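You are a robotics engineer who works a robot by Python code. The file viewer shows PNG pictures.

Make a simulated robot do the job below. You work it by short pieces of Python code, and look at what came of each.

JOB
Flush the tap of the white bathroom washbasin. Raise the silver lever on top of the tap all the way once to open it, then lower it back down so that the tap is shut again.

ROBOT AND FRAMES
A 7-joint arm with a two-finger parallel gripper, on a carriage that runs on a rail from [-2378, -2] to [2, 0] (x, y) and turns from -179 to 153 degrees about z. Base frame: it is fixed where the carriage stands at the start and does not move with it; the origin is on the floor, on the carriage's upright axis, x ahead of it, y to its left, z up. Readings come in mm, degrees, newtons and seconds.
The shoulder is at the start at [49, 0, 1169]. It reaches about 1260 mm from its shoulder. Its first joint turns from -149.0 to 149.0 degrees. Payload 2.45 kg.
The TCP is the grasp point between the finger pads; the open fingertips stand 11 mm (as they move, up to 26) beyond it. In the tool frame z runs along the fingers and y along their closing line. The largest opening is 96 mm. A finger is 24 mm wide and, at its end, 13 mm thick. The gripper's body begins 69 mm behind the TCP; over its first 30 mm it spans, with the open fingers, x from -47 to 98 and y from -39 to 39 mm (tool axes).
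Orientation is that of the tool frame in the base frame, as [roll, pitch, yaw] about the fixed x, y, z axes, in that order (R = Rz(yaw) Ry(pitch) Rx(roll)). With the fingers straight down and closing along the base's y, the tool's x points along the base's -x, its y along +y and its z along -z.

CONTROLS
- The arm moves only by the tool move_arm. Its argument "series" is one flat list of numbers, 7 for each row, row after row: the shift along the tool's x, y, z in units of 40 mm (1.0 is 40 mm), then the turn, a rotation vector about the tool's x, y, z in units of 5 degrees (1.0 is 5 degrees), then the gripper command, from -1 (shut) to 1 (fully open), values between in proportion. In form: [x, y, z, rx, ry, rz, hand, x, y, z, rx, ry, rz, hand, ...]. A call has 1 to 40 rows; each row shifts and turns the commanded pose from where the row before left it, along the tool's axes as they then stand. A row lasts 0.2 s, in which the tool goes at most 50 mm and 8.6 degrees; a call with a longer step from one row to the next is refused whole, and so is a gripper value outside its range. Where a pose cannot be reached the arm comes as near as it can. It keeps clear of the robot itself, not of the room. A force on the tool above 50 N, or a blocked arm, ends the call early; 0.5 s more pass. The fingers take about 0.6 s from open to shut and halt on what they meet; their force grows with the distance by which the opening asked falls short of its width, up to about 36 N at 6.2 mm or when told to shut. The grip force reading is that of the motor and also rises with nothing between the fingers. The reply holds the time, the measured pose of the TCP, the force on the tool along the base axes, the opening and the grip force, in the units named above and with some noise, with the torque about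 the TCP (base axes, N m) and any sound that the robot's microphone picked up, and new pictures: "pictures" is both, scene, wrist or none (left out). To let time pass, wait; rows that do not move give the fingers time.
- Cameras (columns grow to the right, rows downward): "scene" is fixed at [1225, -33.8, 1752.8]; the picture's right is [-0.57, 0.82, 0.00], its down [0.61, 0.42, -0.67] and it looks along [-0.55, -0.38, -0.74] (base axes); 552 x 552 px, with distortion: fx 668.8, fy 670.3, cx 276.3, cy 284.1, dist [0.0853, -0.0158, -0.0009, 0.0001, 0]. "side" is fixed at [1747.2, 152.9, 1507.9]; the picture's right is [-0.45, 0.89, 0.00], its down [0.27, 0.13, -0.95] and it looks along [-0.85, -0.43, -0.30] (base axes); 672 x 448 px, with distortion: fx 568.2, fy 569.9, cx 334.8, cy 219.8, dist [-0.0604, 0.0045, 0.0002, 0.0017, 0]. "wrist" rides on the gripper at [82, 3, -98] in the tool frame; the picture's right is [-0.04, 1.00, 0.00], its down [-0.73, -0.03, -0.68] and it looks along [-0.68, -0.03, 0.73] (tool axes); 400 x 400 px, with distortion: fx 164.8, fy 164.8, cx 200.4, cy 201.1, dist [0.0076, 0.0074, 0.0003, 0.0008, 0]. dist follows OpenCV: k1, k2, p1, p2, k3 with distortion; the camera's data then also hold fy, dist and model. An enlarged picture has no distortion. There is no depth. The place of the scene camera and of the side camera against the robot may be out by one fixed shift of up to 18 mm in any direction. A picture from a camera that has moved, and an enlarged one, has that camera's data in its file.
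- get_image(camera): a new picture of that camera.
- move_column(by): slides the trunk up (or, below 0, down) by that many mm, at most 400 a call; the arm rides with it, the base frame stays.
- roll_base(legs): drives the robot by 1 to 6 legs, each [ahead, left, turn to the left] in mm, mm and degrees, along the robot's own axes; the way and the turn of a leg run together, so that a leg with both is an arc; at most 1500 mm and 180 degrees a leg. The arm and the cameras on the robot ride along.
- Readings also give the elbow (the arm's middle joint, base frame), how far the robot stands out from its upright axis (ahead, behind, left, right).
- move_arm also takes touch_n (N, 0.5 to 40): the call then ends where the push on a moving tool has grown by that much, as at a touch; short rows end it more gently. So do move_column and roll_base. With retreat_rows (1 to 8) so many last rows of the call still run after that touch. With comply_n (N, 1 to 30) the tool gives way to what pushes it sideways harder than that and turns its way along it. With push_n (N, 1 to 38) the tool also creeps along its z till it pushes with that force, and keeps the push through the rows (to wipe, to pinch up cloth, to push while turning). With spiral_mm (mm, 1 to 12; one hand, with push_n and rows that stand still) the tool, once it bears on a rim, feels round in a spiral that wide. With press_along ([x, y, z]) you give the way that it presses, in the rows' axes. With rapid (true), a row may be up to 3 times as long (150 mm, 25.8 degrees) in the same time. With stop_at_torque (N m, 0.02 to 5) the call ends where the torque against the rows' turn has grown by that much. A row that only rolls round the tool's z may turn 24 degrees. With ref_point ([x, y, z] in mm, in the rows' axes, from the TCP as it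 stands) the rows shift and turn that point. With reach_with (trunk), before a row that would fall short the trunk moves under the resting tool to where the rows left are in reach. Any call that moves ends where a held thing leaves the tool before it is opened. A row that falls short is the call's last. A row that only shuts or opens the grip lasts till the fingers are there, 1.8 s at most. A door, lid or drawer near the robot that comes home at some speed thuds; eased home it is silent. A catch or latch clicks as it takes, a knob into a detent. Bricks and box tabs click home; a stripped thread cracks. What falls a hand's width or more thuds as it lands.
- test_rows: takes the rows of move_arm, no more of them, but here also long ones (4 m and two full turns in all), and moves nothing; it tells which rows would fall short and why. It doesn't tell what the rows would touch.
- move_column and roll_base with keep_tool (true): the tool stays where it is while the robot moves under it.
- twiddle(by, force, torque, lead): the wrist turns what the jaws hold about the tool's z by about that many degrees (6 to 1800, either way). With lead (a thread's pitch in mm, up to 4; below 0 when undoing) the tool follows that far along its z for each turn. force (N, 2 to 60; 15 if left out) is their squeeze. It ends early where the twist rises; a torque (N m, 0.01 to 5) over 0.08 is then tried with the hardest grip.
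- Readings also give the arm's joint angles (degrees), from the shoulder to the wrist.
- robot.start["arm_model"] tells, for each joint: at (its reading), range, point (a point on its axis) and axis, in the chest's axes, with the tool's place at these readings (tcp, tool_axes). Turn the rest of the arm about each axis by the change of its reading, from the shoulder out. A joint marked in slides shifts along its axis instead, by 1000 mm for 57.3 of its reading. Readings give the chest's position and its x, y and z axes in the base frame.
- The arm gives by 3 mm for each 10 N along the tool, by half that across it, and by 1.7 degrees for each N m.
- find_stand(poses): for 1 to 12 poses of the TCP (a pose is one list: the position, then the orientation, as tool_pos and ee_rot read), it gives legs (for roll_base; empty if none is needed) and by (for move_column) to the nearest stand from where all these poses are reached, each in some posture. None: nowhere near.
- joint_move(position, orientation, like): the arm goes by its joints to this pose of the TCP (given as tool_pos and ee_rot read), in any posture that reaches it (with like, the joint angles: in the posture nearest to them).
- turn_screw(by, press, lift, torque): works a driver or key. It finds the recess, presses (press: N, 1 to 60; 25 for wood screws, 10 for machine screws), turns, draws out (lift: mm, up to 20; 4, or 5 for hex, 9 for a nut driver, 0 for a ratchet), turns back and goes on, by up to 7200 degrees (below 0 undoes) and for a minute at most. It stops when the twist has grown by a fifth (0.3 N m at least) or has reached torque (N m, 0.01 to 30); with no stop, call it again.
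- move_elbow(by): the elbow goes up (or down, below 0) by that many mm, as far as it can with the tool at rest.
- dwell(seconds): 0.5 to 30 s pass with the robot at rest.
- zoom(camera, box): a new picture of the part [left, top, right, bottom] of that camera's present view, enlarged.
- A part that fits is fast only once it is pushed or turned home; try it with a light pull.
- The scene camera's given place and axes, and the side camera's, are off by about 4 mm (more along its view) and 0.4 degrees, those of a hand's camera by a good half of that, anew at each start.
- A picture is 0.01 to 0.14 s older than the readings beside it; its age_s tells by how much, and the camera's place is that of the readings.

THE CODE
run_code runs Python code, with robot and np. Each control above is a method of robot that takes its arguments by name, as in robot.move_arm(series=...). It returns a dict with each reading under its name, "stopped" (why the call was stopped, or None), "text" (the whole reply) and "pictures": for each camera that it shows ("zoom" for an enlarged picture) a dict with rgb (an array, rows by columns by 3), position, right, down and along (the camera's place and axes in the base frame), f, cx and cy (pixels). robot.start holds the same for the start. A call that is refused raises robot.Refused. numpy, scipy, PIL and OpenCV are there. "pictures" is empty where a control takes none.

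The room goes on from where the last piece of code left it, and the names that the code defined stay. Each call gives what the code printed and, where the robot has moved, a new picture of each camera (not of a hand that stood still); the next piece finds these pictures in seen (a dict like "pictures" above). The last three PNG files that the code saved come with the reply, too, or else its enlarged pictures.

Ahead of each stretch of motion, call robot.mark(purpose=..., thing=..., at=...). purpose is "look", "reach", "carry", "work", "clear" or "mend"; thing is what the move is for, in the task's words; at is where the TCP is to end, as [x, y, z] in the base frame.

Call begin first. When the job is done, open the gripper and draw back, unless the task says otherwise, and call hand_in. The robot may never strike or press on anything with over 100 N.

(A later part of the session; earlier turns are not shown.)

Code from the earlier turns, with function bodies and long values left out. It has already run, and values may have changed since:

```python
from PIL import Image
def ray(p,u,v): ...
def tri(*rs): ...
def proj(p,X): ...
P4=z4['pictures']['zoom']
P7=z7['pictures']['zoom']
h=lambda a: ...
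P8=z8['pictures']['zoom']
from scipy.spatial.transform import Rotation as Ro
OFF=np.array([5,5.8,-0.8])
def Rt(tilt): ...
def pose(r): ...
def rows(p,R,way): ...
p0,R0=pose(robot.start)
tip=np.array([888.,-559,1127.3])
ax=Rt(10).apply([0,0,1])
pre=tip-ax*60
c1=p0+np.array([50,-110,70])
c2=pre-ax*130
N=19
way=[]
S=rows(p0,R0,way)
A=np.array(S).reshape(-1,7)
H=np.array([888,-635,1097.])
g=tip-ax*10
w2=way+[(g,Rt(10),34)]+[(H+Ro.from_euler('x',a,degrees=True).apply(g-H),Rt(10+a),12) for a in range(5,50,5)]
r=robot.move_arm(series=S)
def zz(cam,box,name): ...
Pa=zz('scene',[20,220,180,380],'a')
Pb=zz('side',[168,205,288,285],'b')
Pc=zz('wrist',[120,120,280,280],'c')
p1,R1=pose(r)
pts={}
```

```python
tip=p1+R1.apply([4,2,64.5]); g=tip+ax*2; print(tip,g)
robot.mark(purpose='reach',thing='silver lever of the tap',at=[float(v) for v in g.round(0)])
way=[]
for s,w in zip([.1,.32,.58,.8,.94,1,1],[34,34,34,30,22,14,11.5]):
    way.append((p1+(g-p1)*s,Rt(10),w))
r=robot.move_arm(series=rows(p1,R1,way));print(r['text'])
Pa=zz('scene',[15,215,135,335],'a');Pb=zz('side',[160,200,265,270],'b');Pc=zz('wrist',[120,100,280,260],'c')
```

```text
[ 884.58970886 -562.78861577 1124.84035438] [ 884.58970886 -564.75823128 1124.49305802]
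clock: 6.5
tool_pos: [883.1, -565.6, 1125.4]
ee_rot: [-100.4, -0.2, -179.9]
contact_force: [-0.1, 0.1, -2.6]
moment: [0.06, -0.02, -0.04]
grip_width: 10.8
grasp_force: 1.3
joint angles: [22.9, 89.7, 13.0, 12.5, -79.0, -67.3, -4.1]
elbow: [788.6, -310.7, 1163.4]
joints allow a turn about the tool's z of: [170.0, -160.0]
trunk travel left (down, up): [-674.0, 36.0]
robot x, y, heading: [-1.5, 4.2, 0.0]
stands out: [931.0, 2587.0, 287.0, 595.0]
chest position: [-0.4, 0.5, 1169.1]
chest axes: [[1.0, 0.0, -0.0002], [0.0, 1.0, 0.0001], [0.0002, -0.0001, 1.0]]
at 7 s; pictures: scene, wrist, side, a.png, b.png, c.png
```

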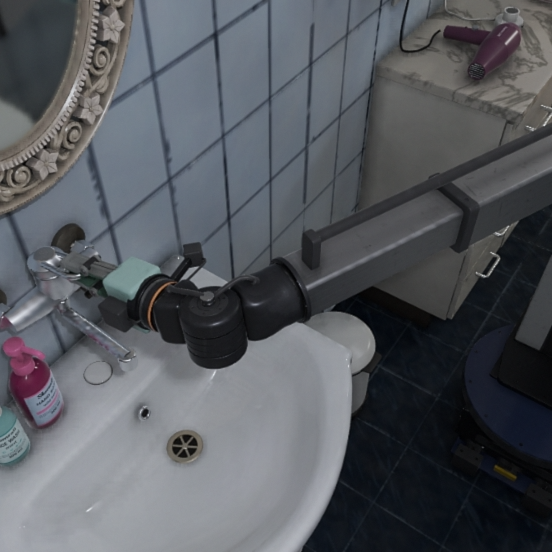

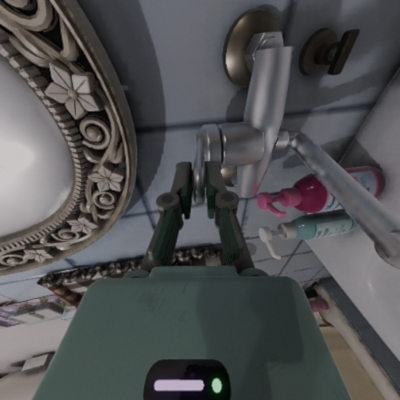

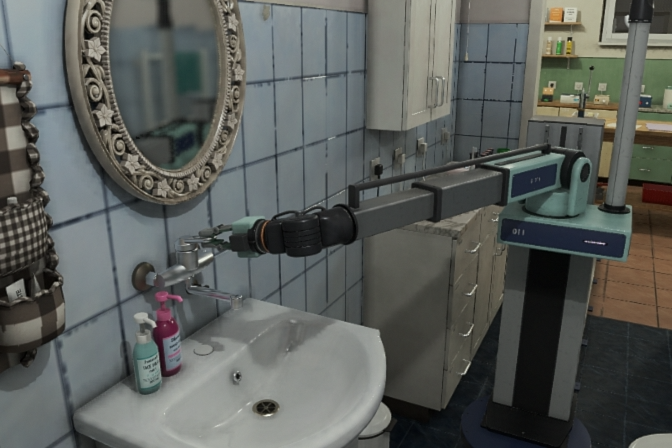

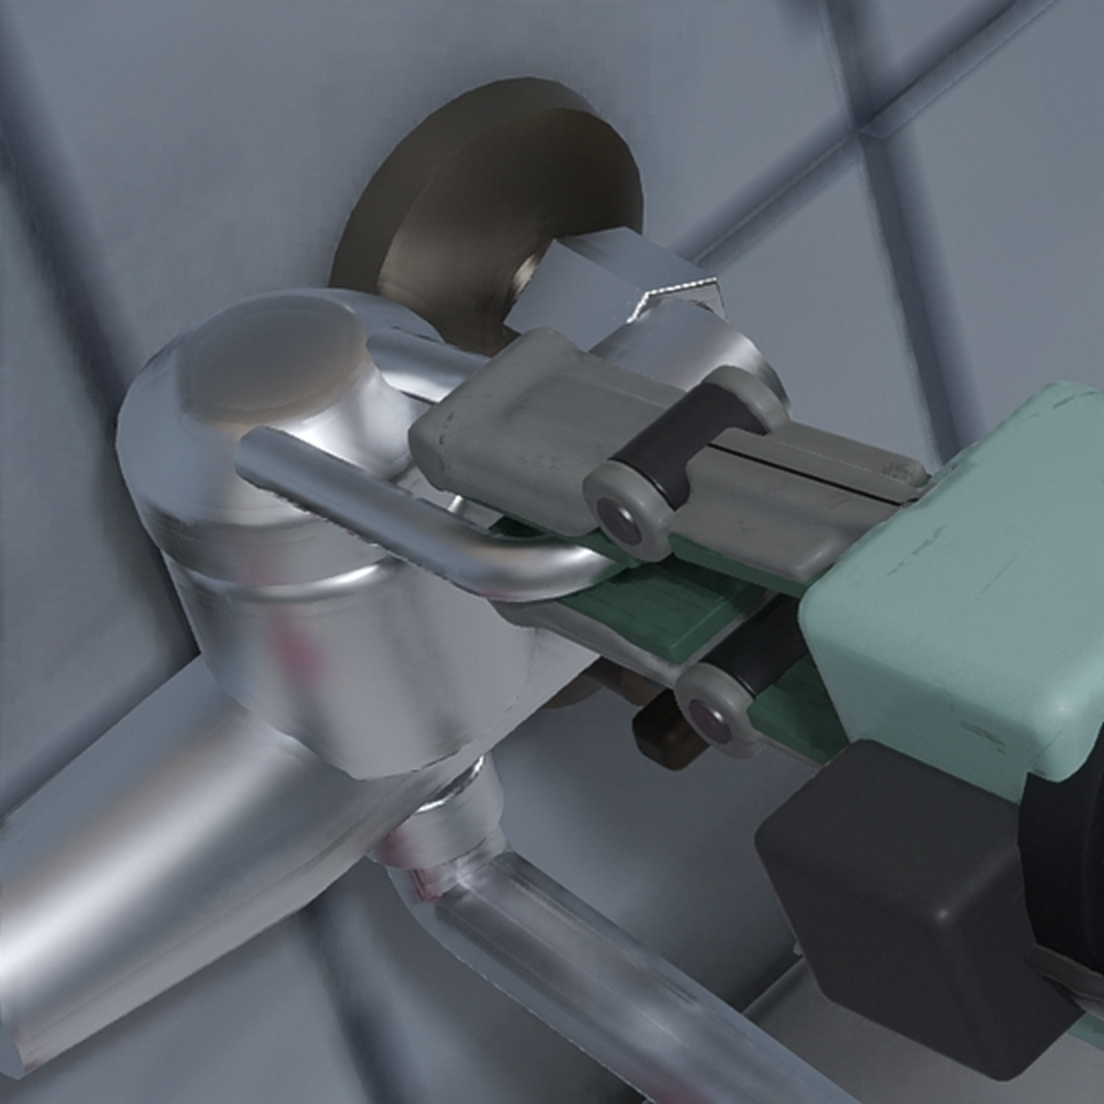

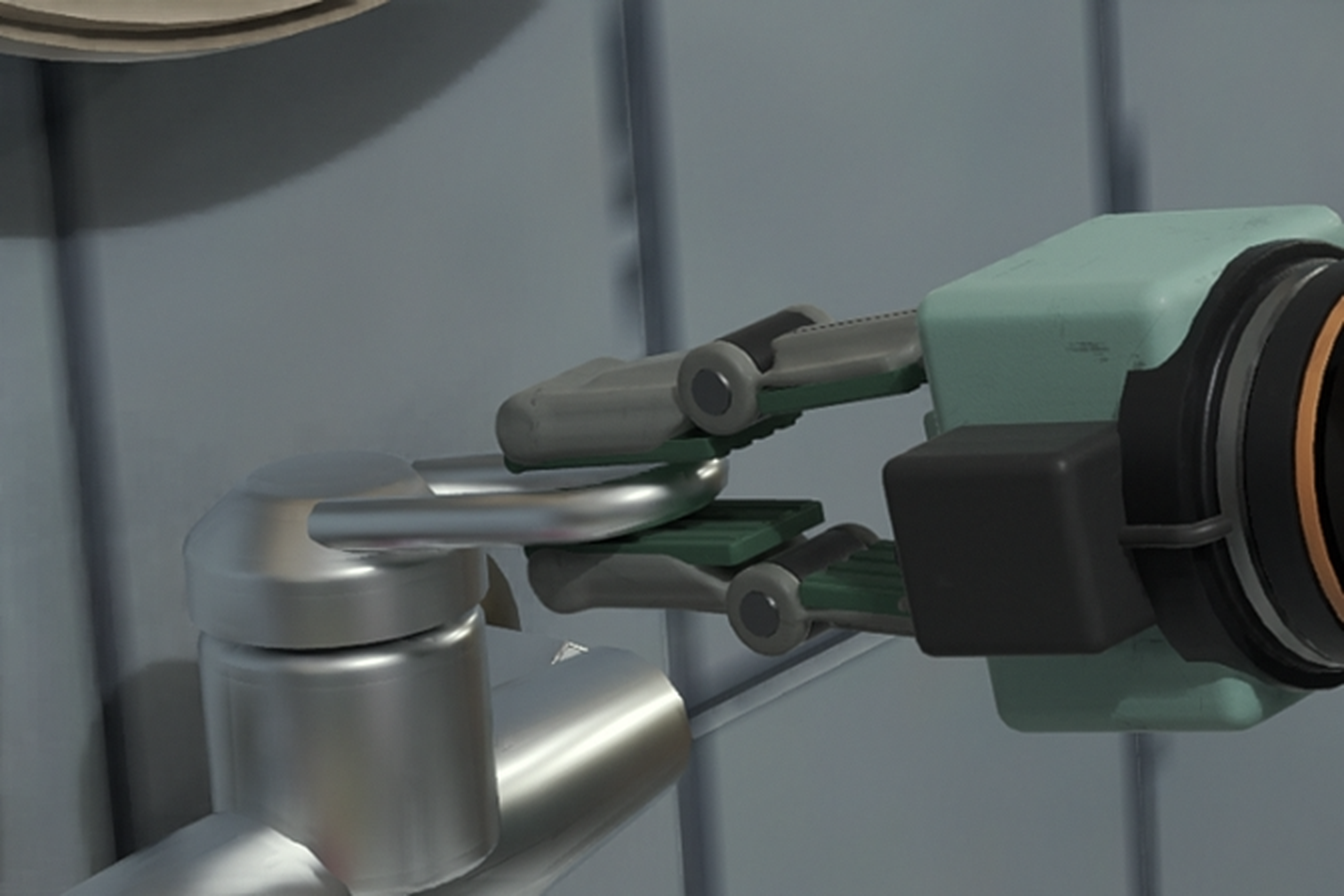

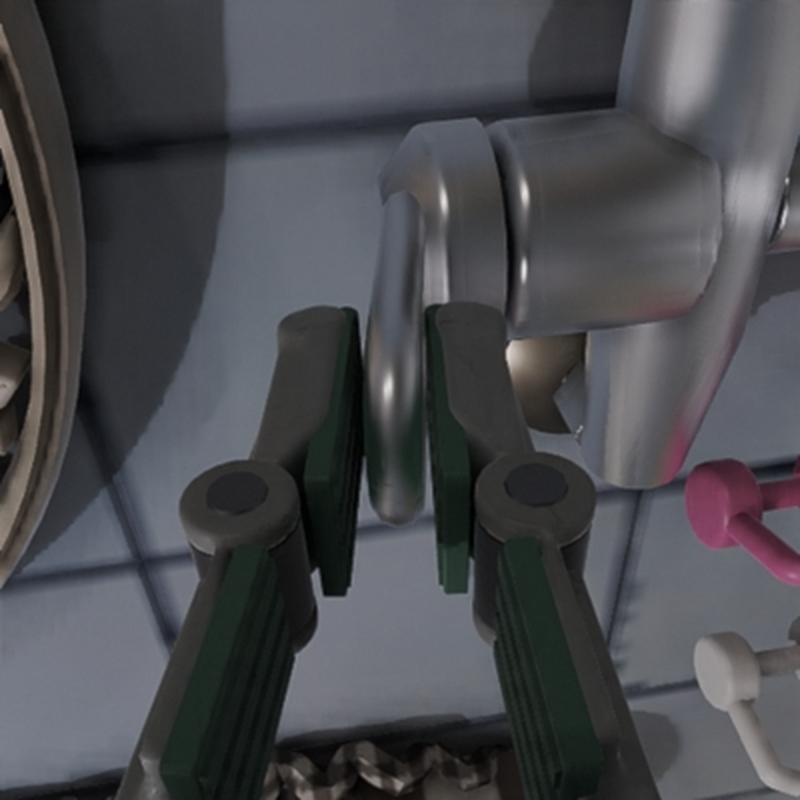

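```python
H=np.array([g[0],-637,1096.])
def arc(a): return H+Ro.from_euler('x',a,degrees=True).apply(g-H),Rt(10+a)
angs=list(np.cumsum([1.2,2,2.4,2.4,2.4,2.2,2,1.8]+[1.4]*20))
way=[(*arc(a),11.5) for a in angs]
robot.mark(purpose='work',thing='silver lever of the tap: raise it all the way',at=[float(v) for v in arc(30)[0].round(0)])
r=robot.move_arm(series=rows(*arc(0),way),touch_n=10);print(r['text'])
Pa=zz('scene',[10,200,140,330],'a');Pb=zz('side',[160,195,265,265],'b');Pc=zz('wrist',[120,100,280,260],'c')
```

```text
clock: 11.8
tool_pos: [884.2, -592.4, 1159.6]
ee_rot: [-135.8, 0.1, -179.9]
contact_force: [1.5, 3.4, -2.9]
moment: [-0.04, -0.01, 0.02]
grip_width: 11.5
grasp_force: 2.8
joint angles: [27.9, 98.9, 14.4, 14.0, -38.9, -77.5, -26.8]
elbow: [795.4, -397.1, 1298.2]
joints allow a turn about the tool's z of: [200.0, -140.0]
trunk travel left (down, up): [-674.0, 36.0]
robot x, y, heading: [-1.4, 4.2, 0.0]
stands out: [934.0, 2588.0, 287.0, 624.0]
chest position: [-0.2, 0.7, 1169.2]
chest axes: [[1.0, -0.0002, -0.0004], [0.0002, 1.0, -0.0001], [0.0004, 0.0001, 1.0]]
stopped in row 24: the force on the tool changed by as much as was asked; the commanded pose now lies on the row's line, as far along as the tool got
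at 13 s; pictures: scene, wrist, side, a.png, b.png, c.png
```

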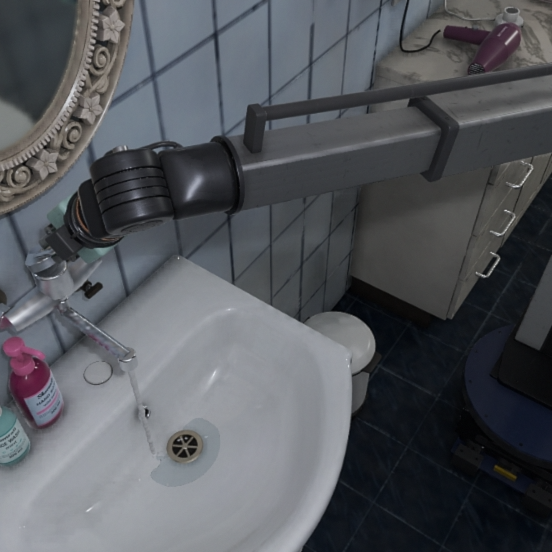

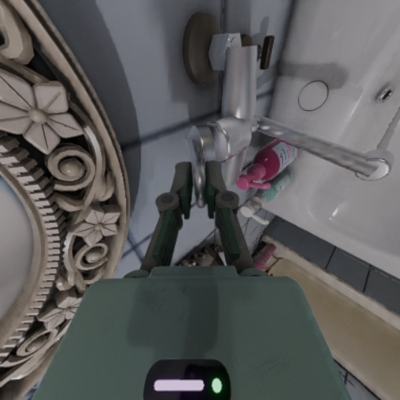

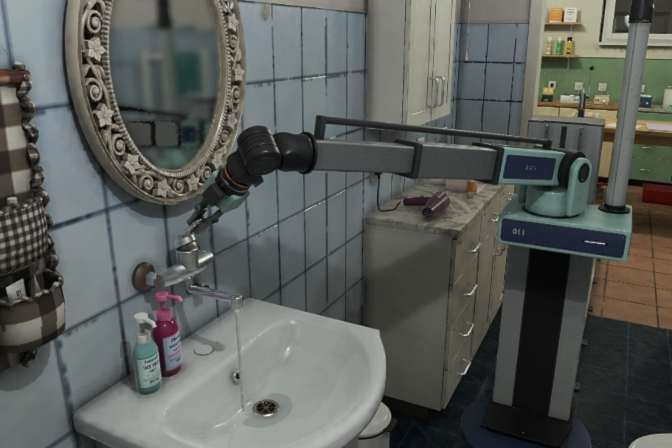

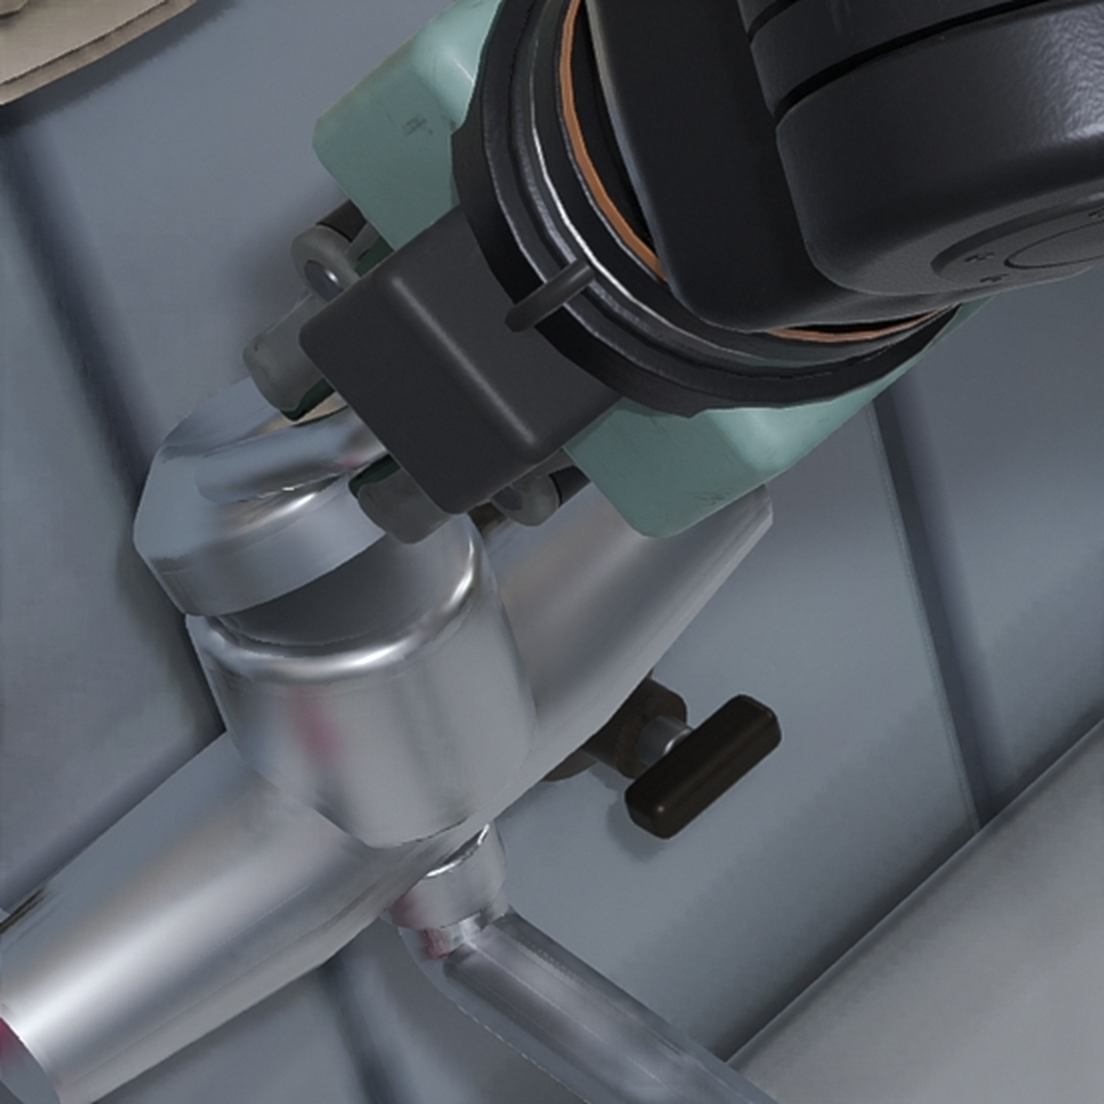

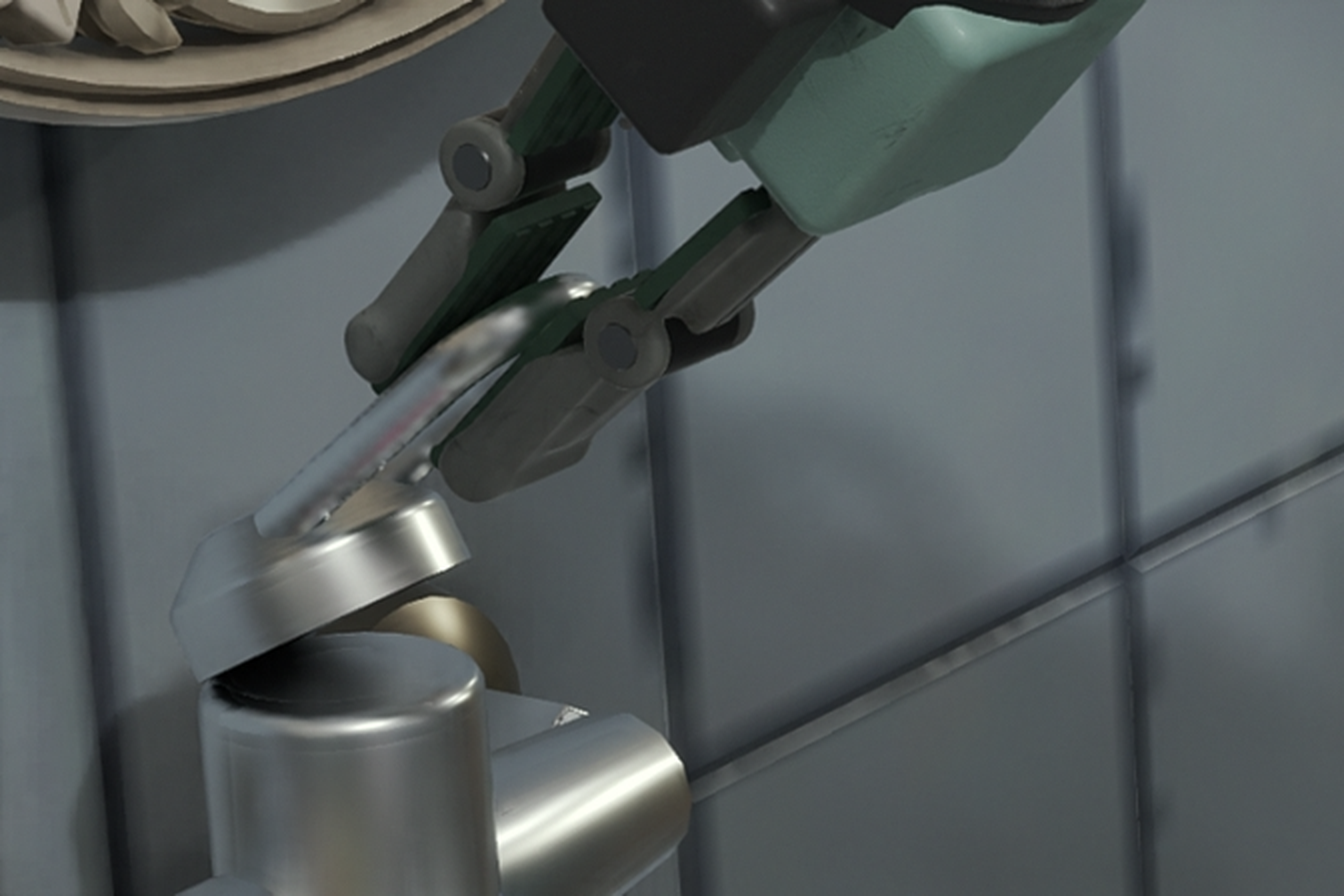

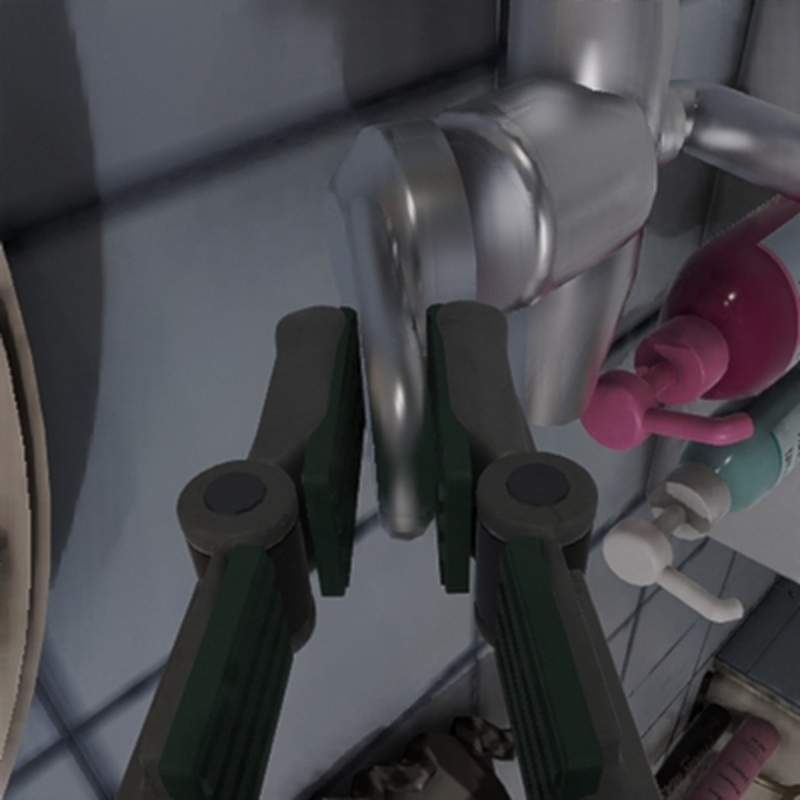

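```python
def onx(p,uv,x):
    o,d=ray(p,*h(uv));return o+d*(x-o[0])/d[0]
# near tube: upper edge, in its plane x=897
def ang(p,a,b):
    A=onx(p,a,897);B=onx(p,b,897);return A.round(1),B.round(1),np.degrees(np.arctan2(B[2]-A[2],B[1]-A[1]))
c=ang(P4,(378,393),(700,377));o=ang(Pb,(255,513),(410,366));print(c,o)
th=np.radians(o[2]-c[2]);Rm=np.array([[np.cos(th),-np.sin(th)],[np.sin(th),np.cos(th)]])
print(np.degrees(th),np.linalg.solve(np.eye(2)-Rm,o[0][1:]-Rm@c[0][1:]))
print(onx(P4,(1010,372),884),tip)
p2,R2=pose(r);print(R2.inv().apply(r['contact_force']),angs[22:24],arc(35.8)[0])
```

```text
(array([ 897. , -625.7, 1119.1]), array([ 897. , -586.8, 1126.8]), np.float64(11.197218465706174)) (array([ 897. , -638.6, 1126.8]), array([ 897. , -603.3, 1157.2]), np.float64(40.68298640187819))
29.485767936172017 [-646.78070435 1098.43881998]
[ 884.         -561.31663864 1127.27280655] [ 884.58970886 -562.78861577 1124.84035438]
[-1.50086809  4.4592236  -0.28761068] [np.float64(37.399999999999984), np.float64(38.79999999999998)] [ 884.58970886 -595.07454814 1161.36806553]
at 13 s; pictures: none, as the robot has not moved
```

```python
H2=np.array([g[0],-648,1096.])
def pol(p): d=p-H2;return np.hypot(d[1],d[2]),np.degrees(np.arctan2(d[2],d[1]))
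ra,aa=pol(p2);rb,ab=pol(g);span=aa-ab
way=[]
for d in np.cumsum([1.2,2,2.6,2.8,2.8,2.8,2.8,2.6,2.4,2,1.8,1.5,1.3]+[1.0]*8):
    s=min(d/span,1);rr=ra+(rb-ra)*s;a=np.radians(aa-d)
    lever=max(span-d,0);tilt=10+lever+(35.8-span)*max(0,1-d/15)
    way.append((H2+rr*np.array([0,np.cos(a),np.sin(a)]),Rt(tilt),11.5))
print(way[-1][0])
robot.mark(purpose='work',thing='silver lever of the tap: lower it to shut the tap',at=[float(v) for v in (g-[0,0,2]).round(0)])
r=robot.move_arm(series=rows(p2,R2,way),touch_n=15);print(r['text'])
Pa=zz('scene',[22,230,98,306],'a');Pb=zz('side',[168,222,228,262],'b');Pc=zz('wrist',[120,100,280,260],'c')
```

```text
[ 884.58970886 -562.01667553 1114.65246172]
clock: 17.3
tool_pos: [882.9, -564.7, 1121.1]
ee_rot: [-99.5, 0.1, -179.9]
contact_force: [1.4, -4.8, 12.0]
moment: [0.01, 0.04, -0.03]
grip_width: 12.1
grasp_force: 6.5
joint angles: [22.8, 89.2, 12.9, 12.5, -79.9, -67.1, -3.2]
elbow: [789.1, -312.6, 1158.6]
joints allow a turn about the tool's z of: [170.0, -170.0]
trunk travel left (down, up): [-674.0, 36.0]
robot x, y, heading: [-1.4, 4.2, 0.0]
stands out: [931.0, 2588.0, 287.0, 593.0]
chest position: [-1.2, 1.2, 1168.4]
chest axes: [[1.0, -0.0002, 0.0008], [0.0002, 1.0, -0.0002], [-0.0008, 0.0002, 1.0]]
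at 17 s; pictures: scene, wrist, side, a.png, b.png, c.png
```

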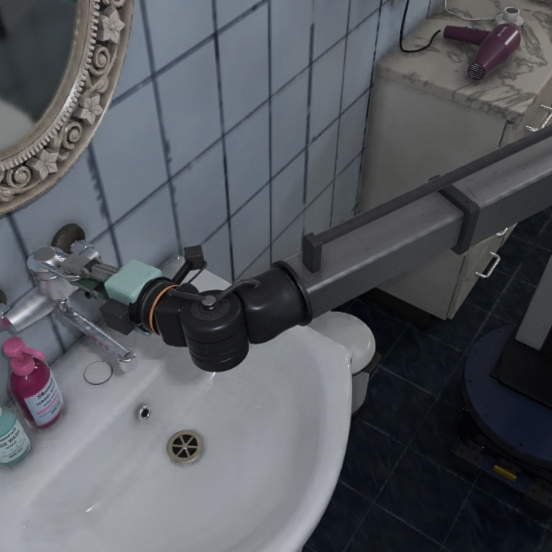

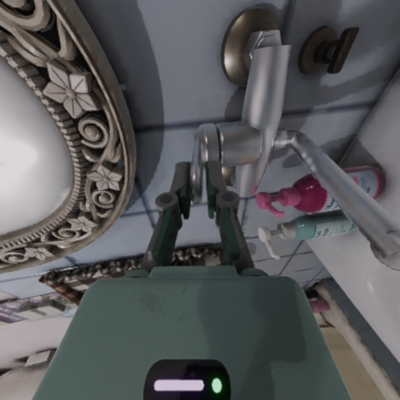

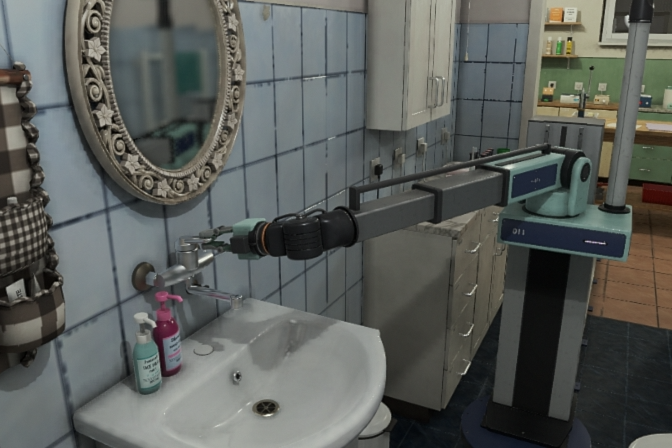

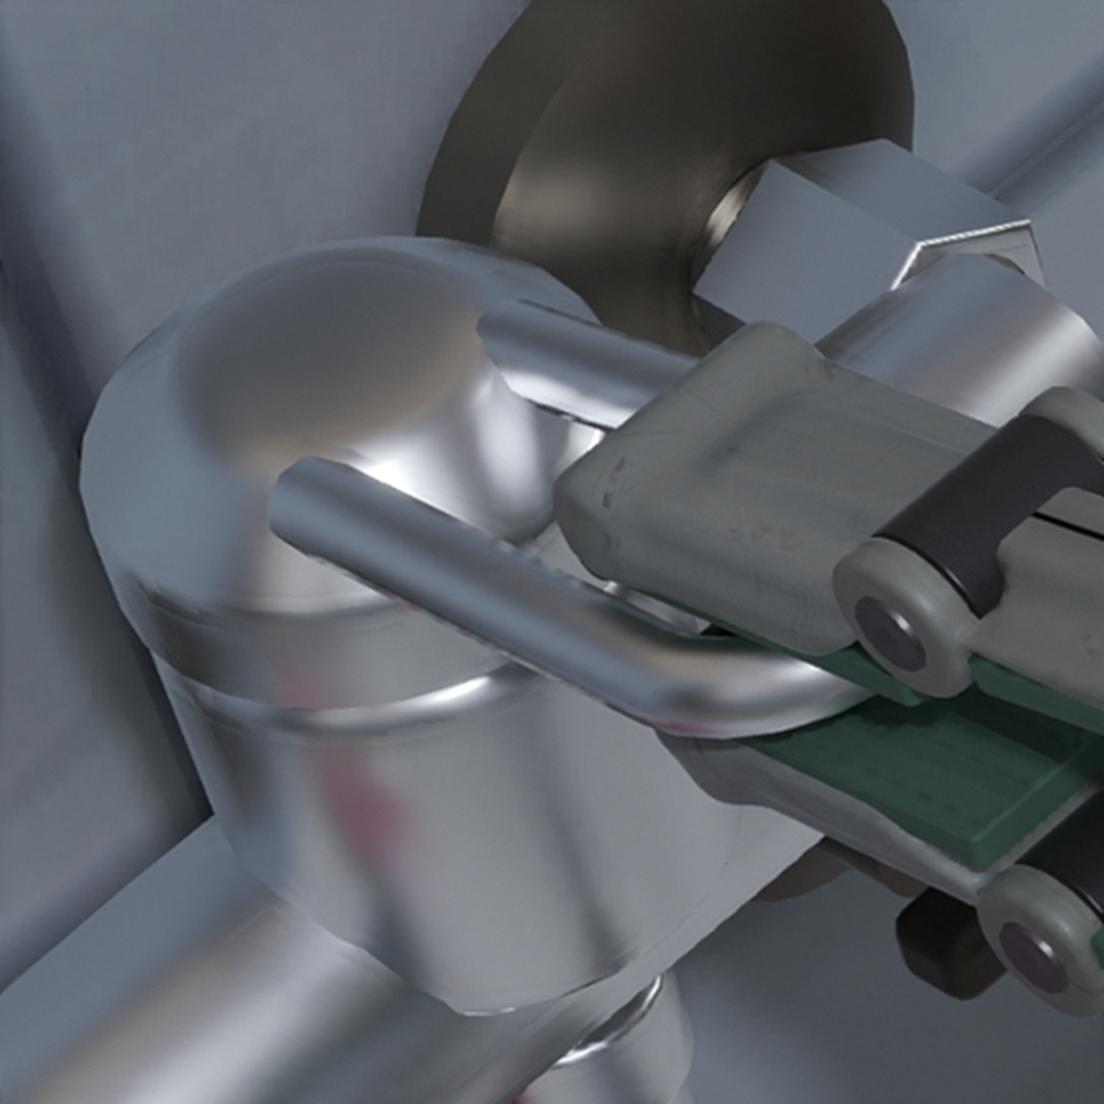

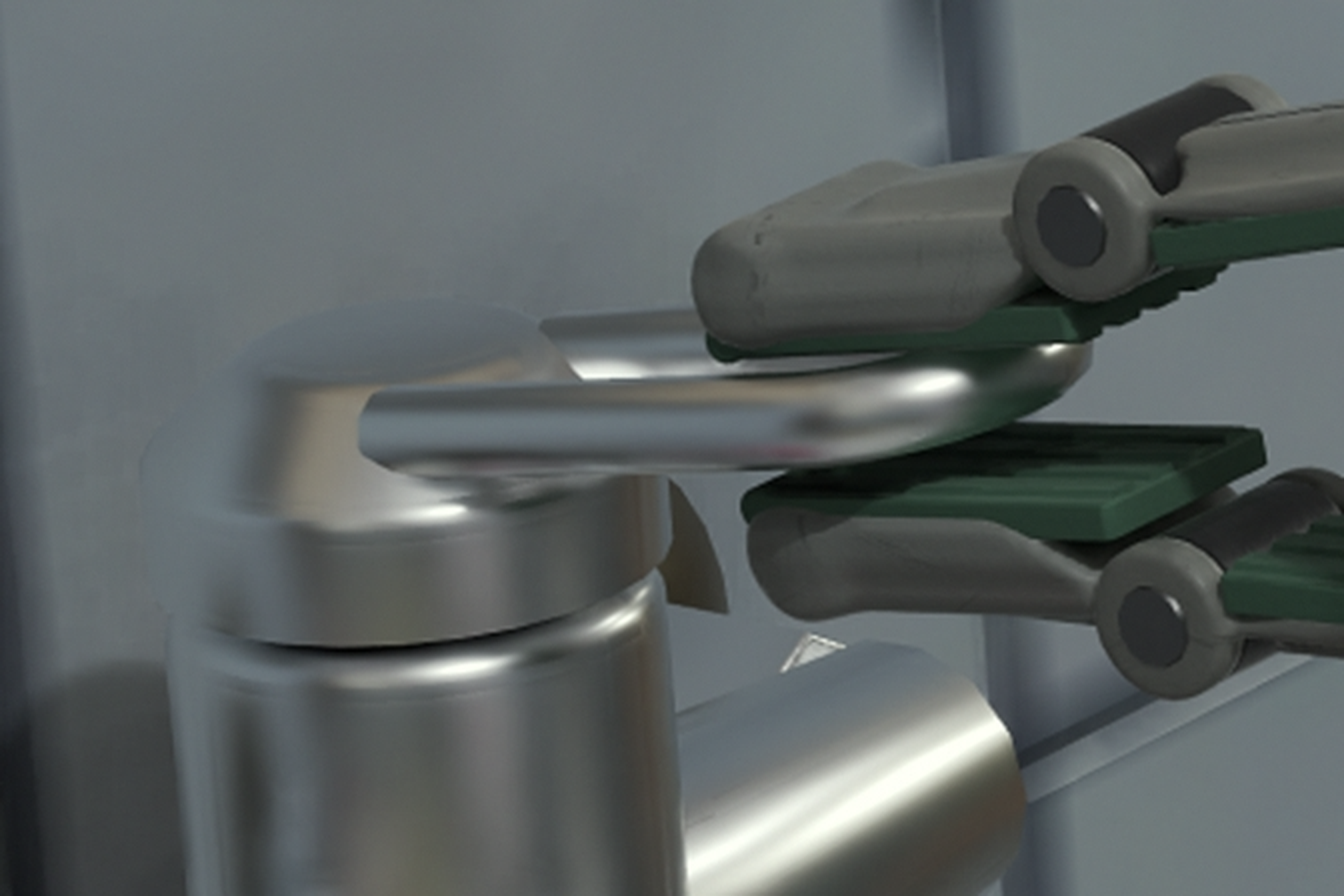

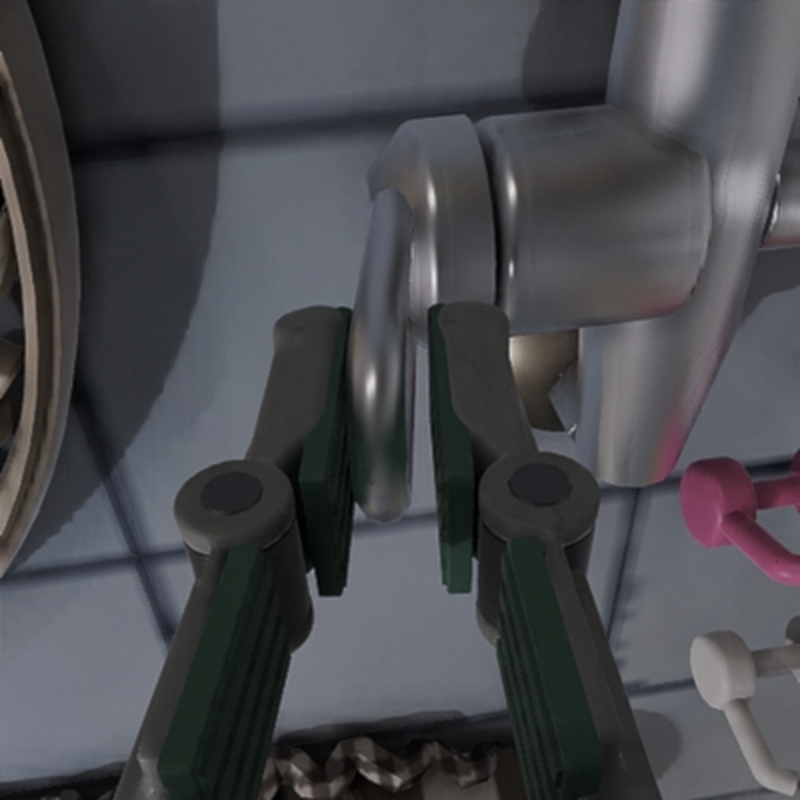

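```python
pc,Rc=way[-1][0],way[-1][1]
up=np.array([0,0,5.])
end=pc+up-ax*170
robot.mark(purpose='clear',thing='silver lever of the tap',at=[float(v) for v in end.round(0)])
w=[(pc+up*.4,Rc,30),(pc+up*.8,Rc,44),(pc+up-ax*2,Rc,50)]
for d,o in zip([12,32,60,92,122,148,164,170],[56,66,80,96,96,96,96,96]): w.append((pc+up-ax*d,Rc,o))
r=robot.move_arm(series=rows(pc,Rc,w));print(r['text'])
Pb=zz('side',[168,222,228,262],'b');Pa=zz('side',[110,215,350,435],'a')
```

```text
clock: 20.0
tool_pos: [885.3, -396.0, 1150.0]
ee_rot: [-99.9, -0.1, -179.7]
contact_force: [0.4, -0.5, 0.2]
moment: [-0.01, -0.02, -0.01]
grip_width: 96.0
grasp_force: 0.1
joint angles: [12.3, 91.2, 11.5, 11.1, -79.6, -77.8, -3.5]
elbow: [786.5, -160.7, 1184.2]
joints allow a turn about the tool's z of: [170.0, -160.0]
trunk travel left (down, up): [-674.0, 36.0]
robot x, y, heading: [-1.5, 4.2, 0.0]
stands out: [932.0, 2587.0, 287.0, 417.0]
chest position: [-0.9, -0.3, 1167.3]
chest axes: [[1.0, 0.0, 0.0], [0.0, 1.0, 0.0], [0.0, 0.0, 1.0]]
at 20 s; pictures: scene, wrist, side, b.png, a.png
```

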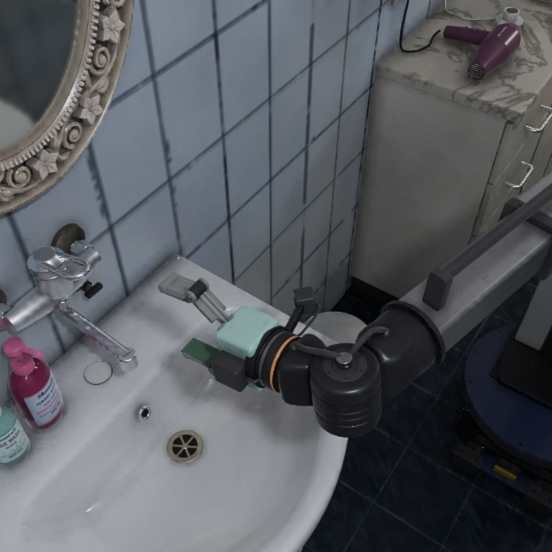

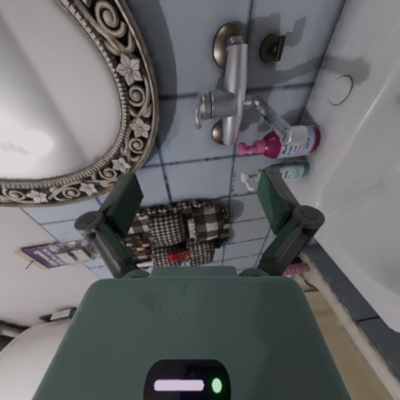

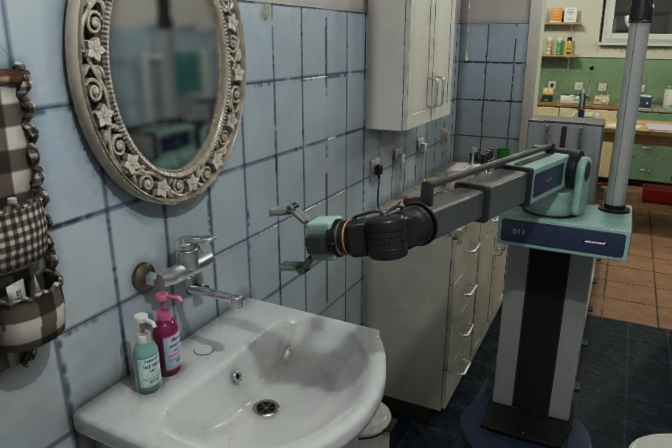

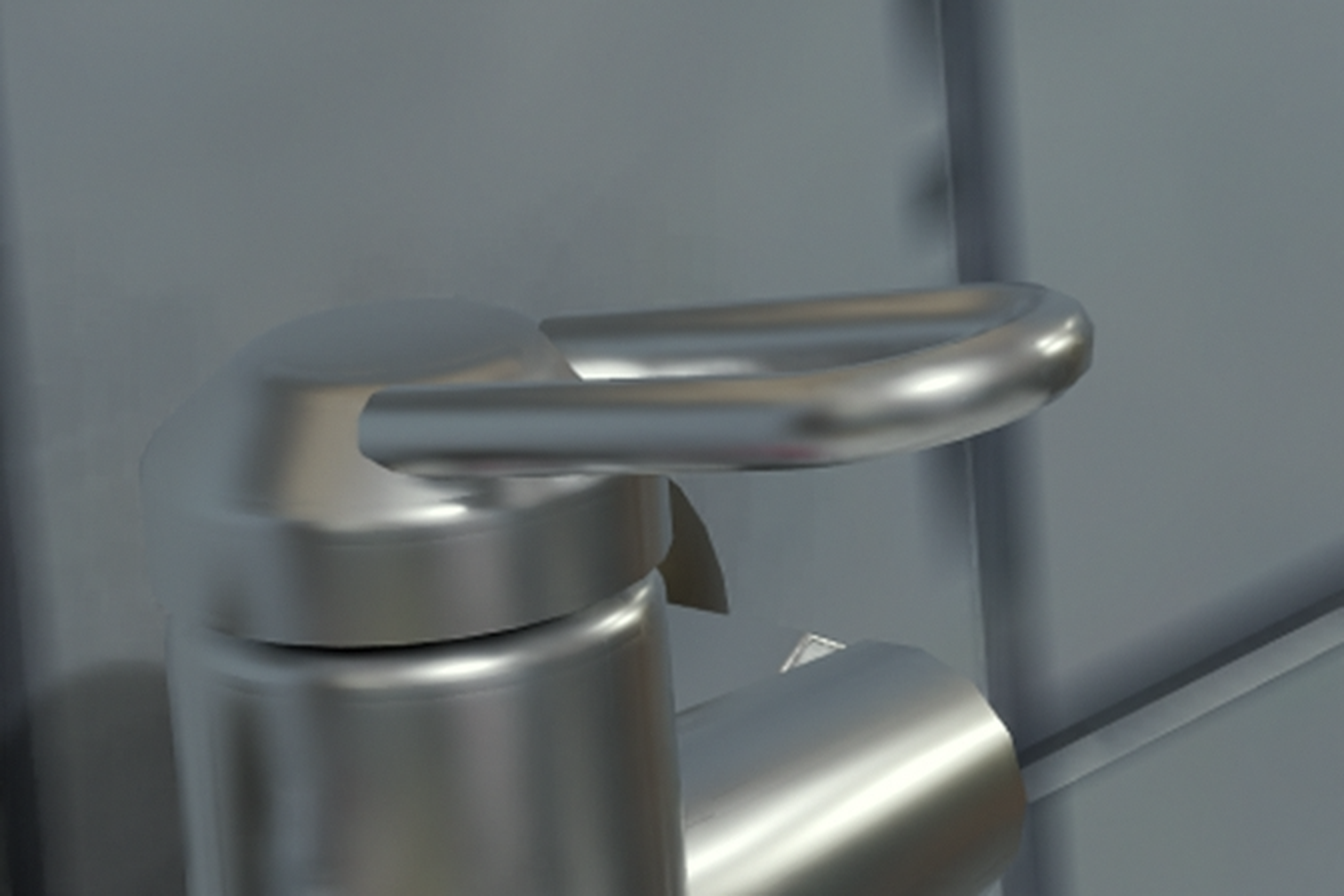

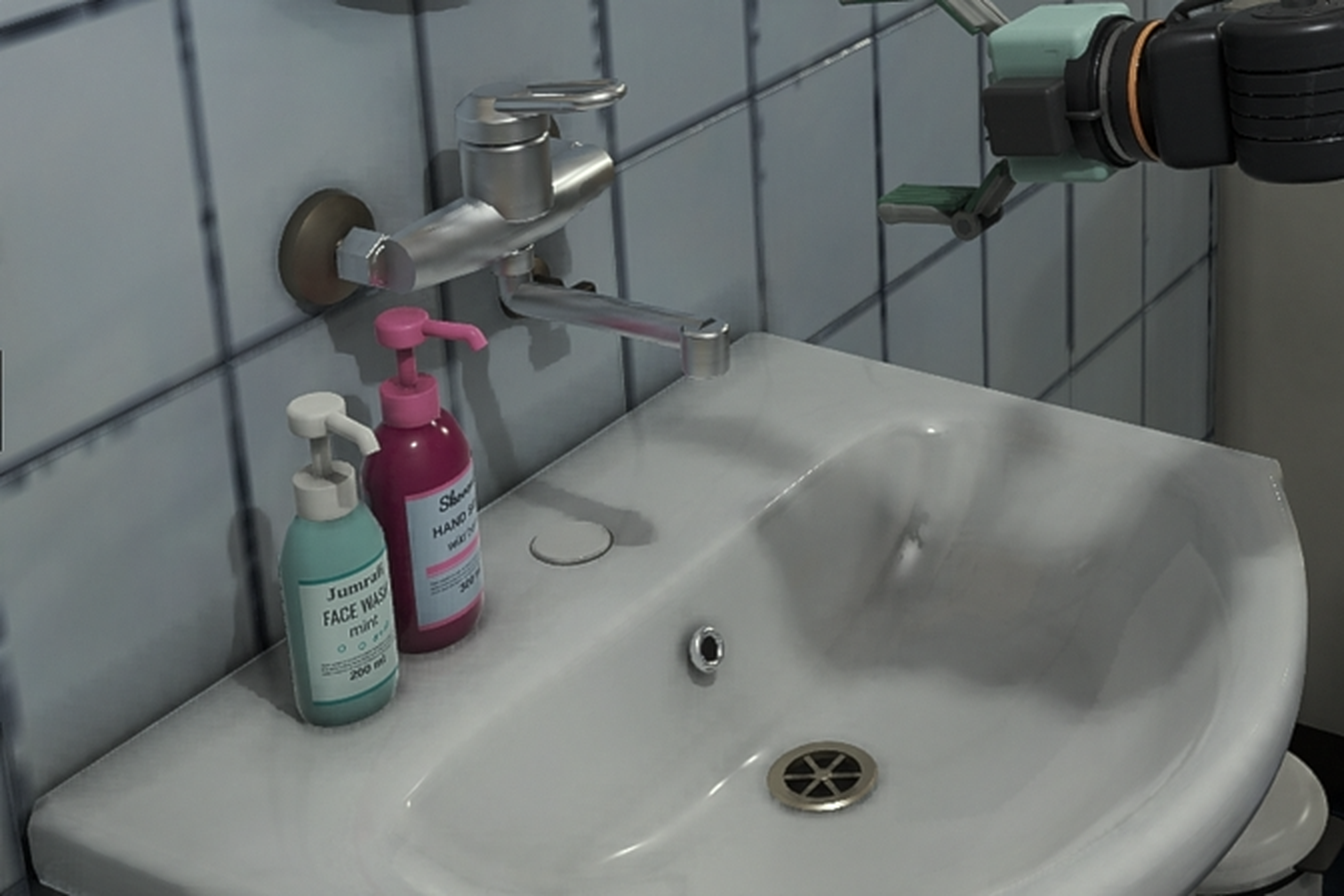

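Request:
hand_in()

```text
Handed in.
```

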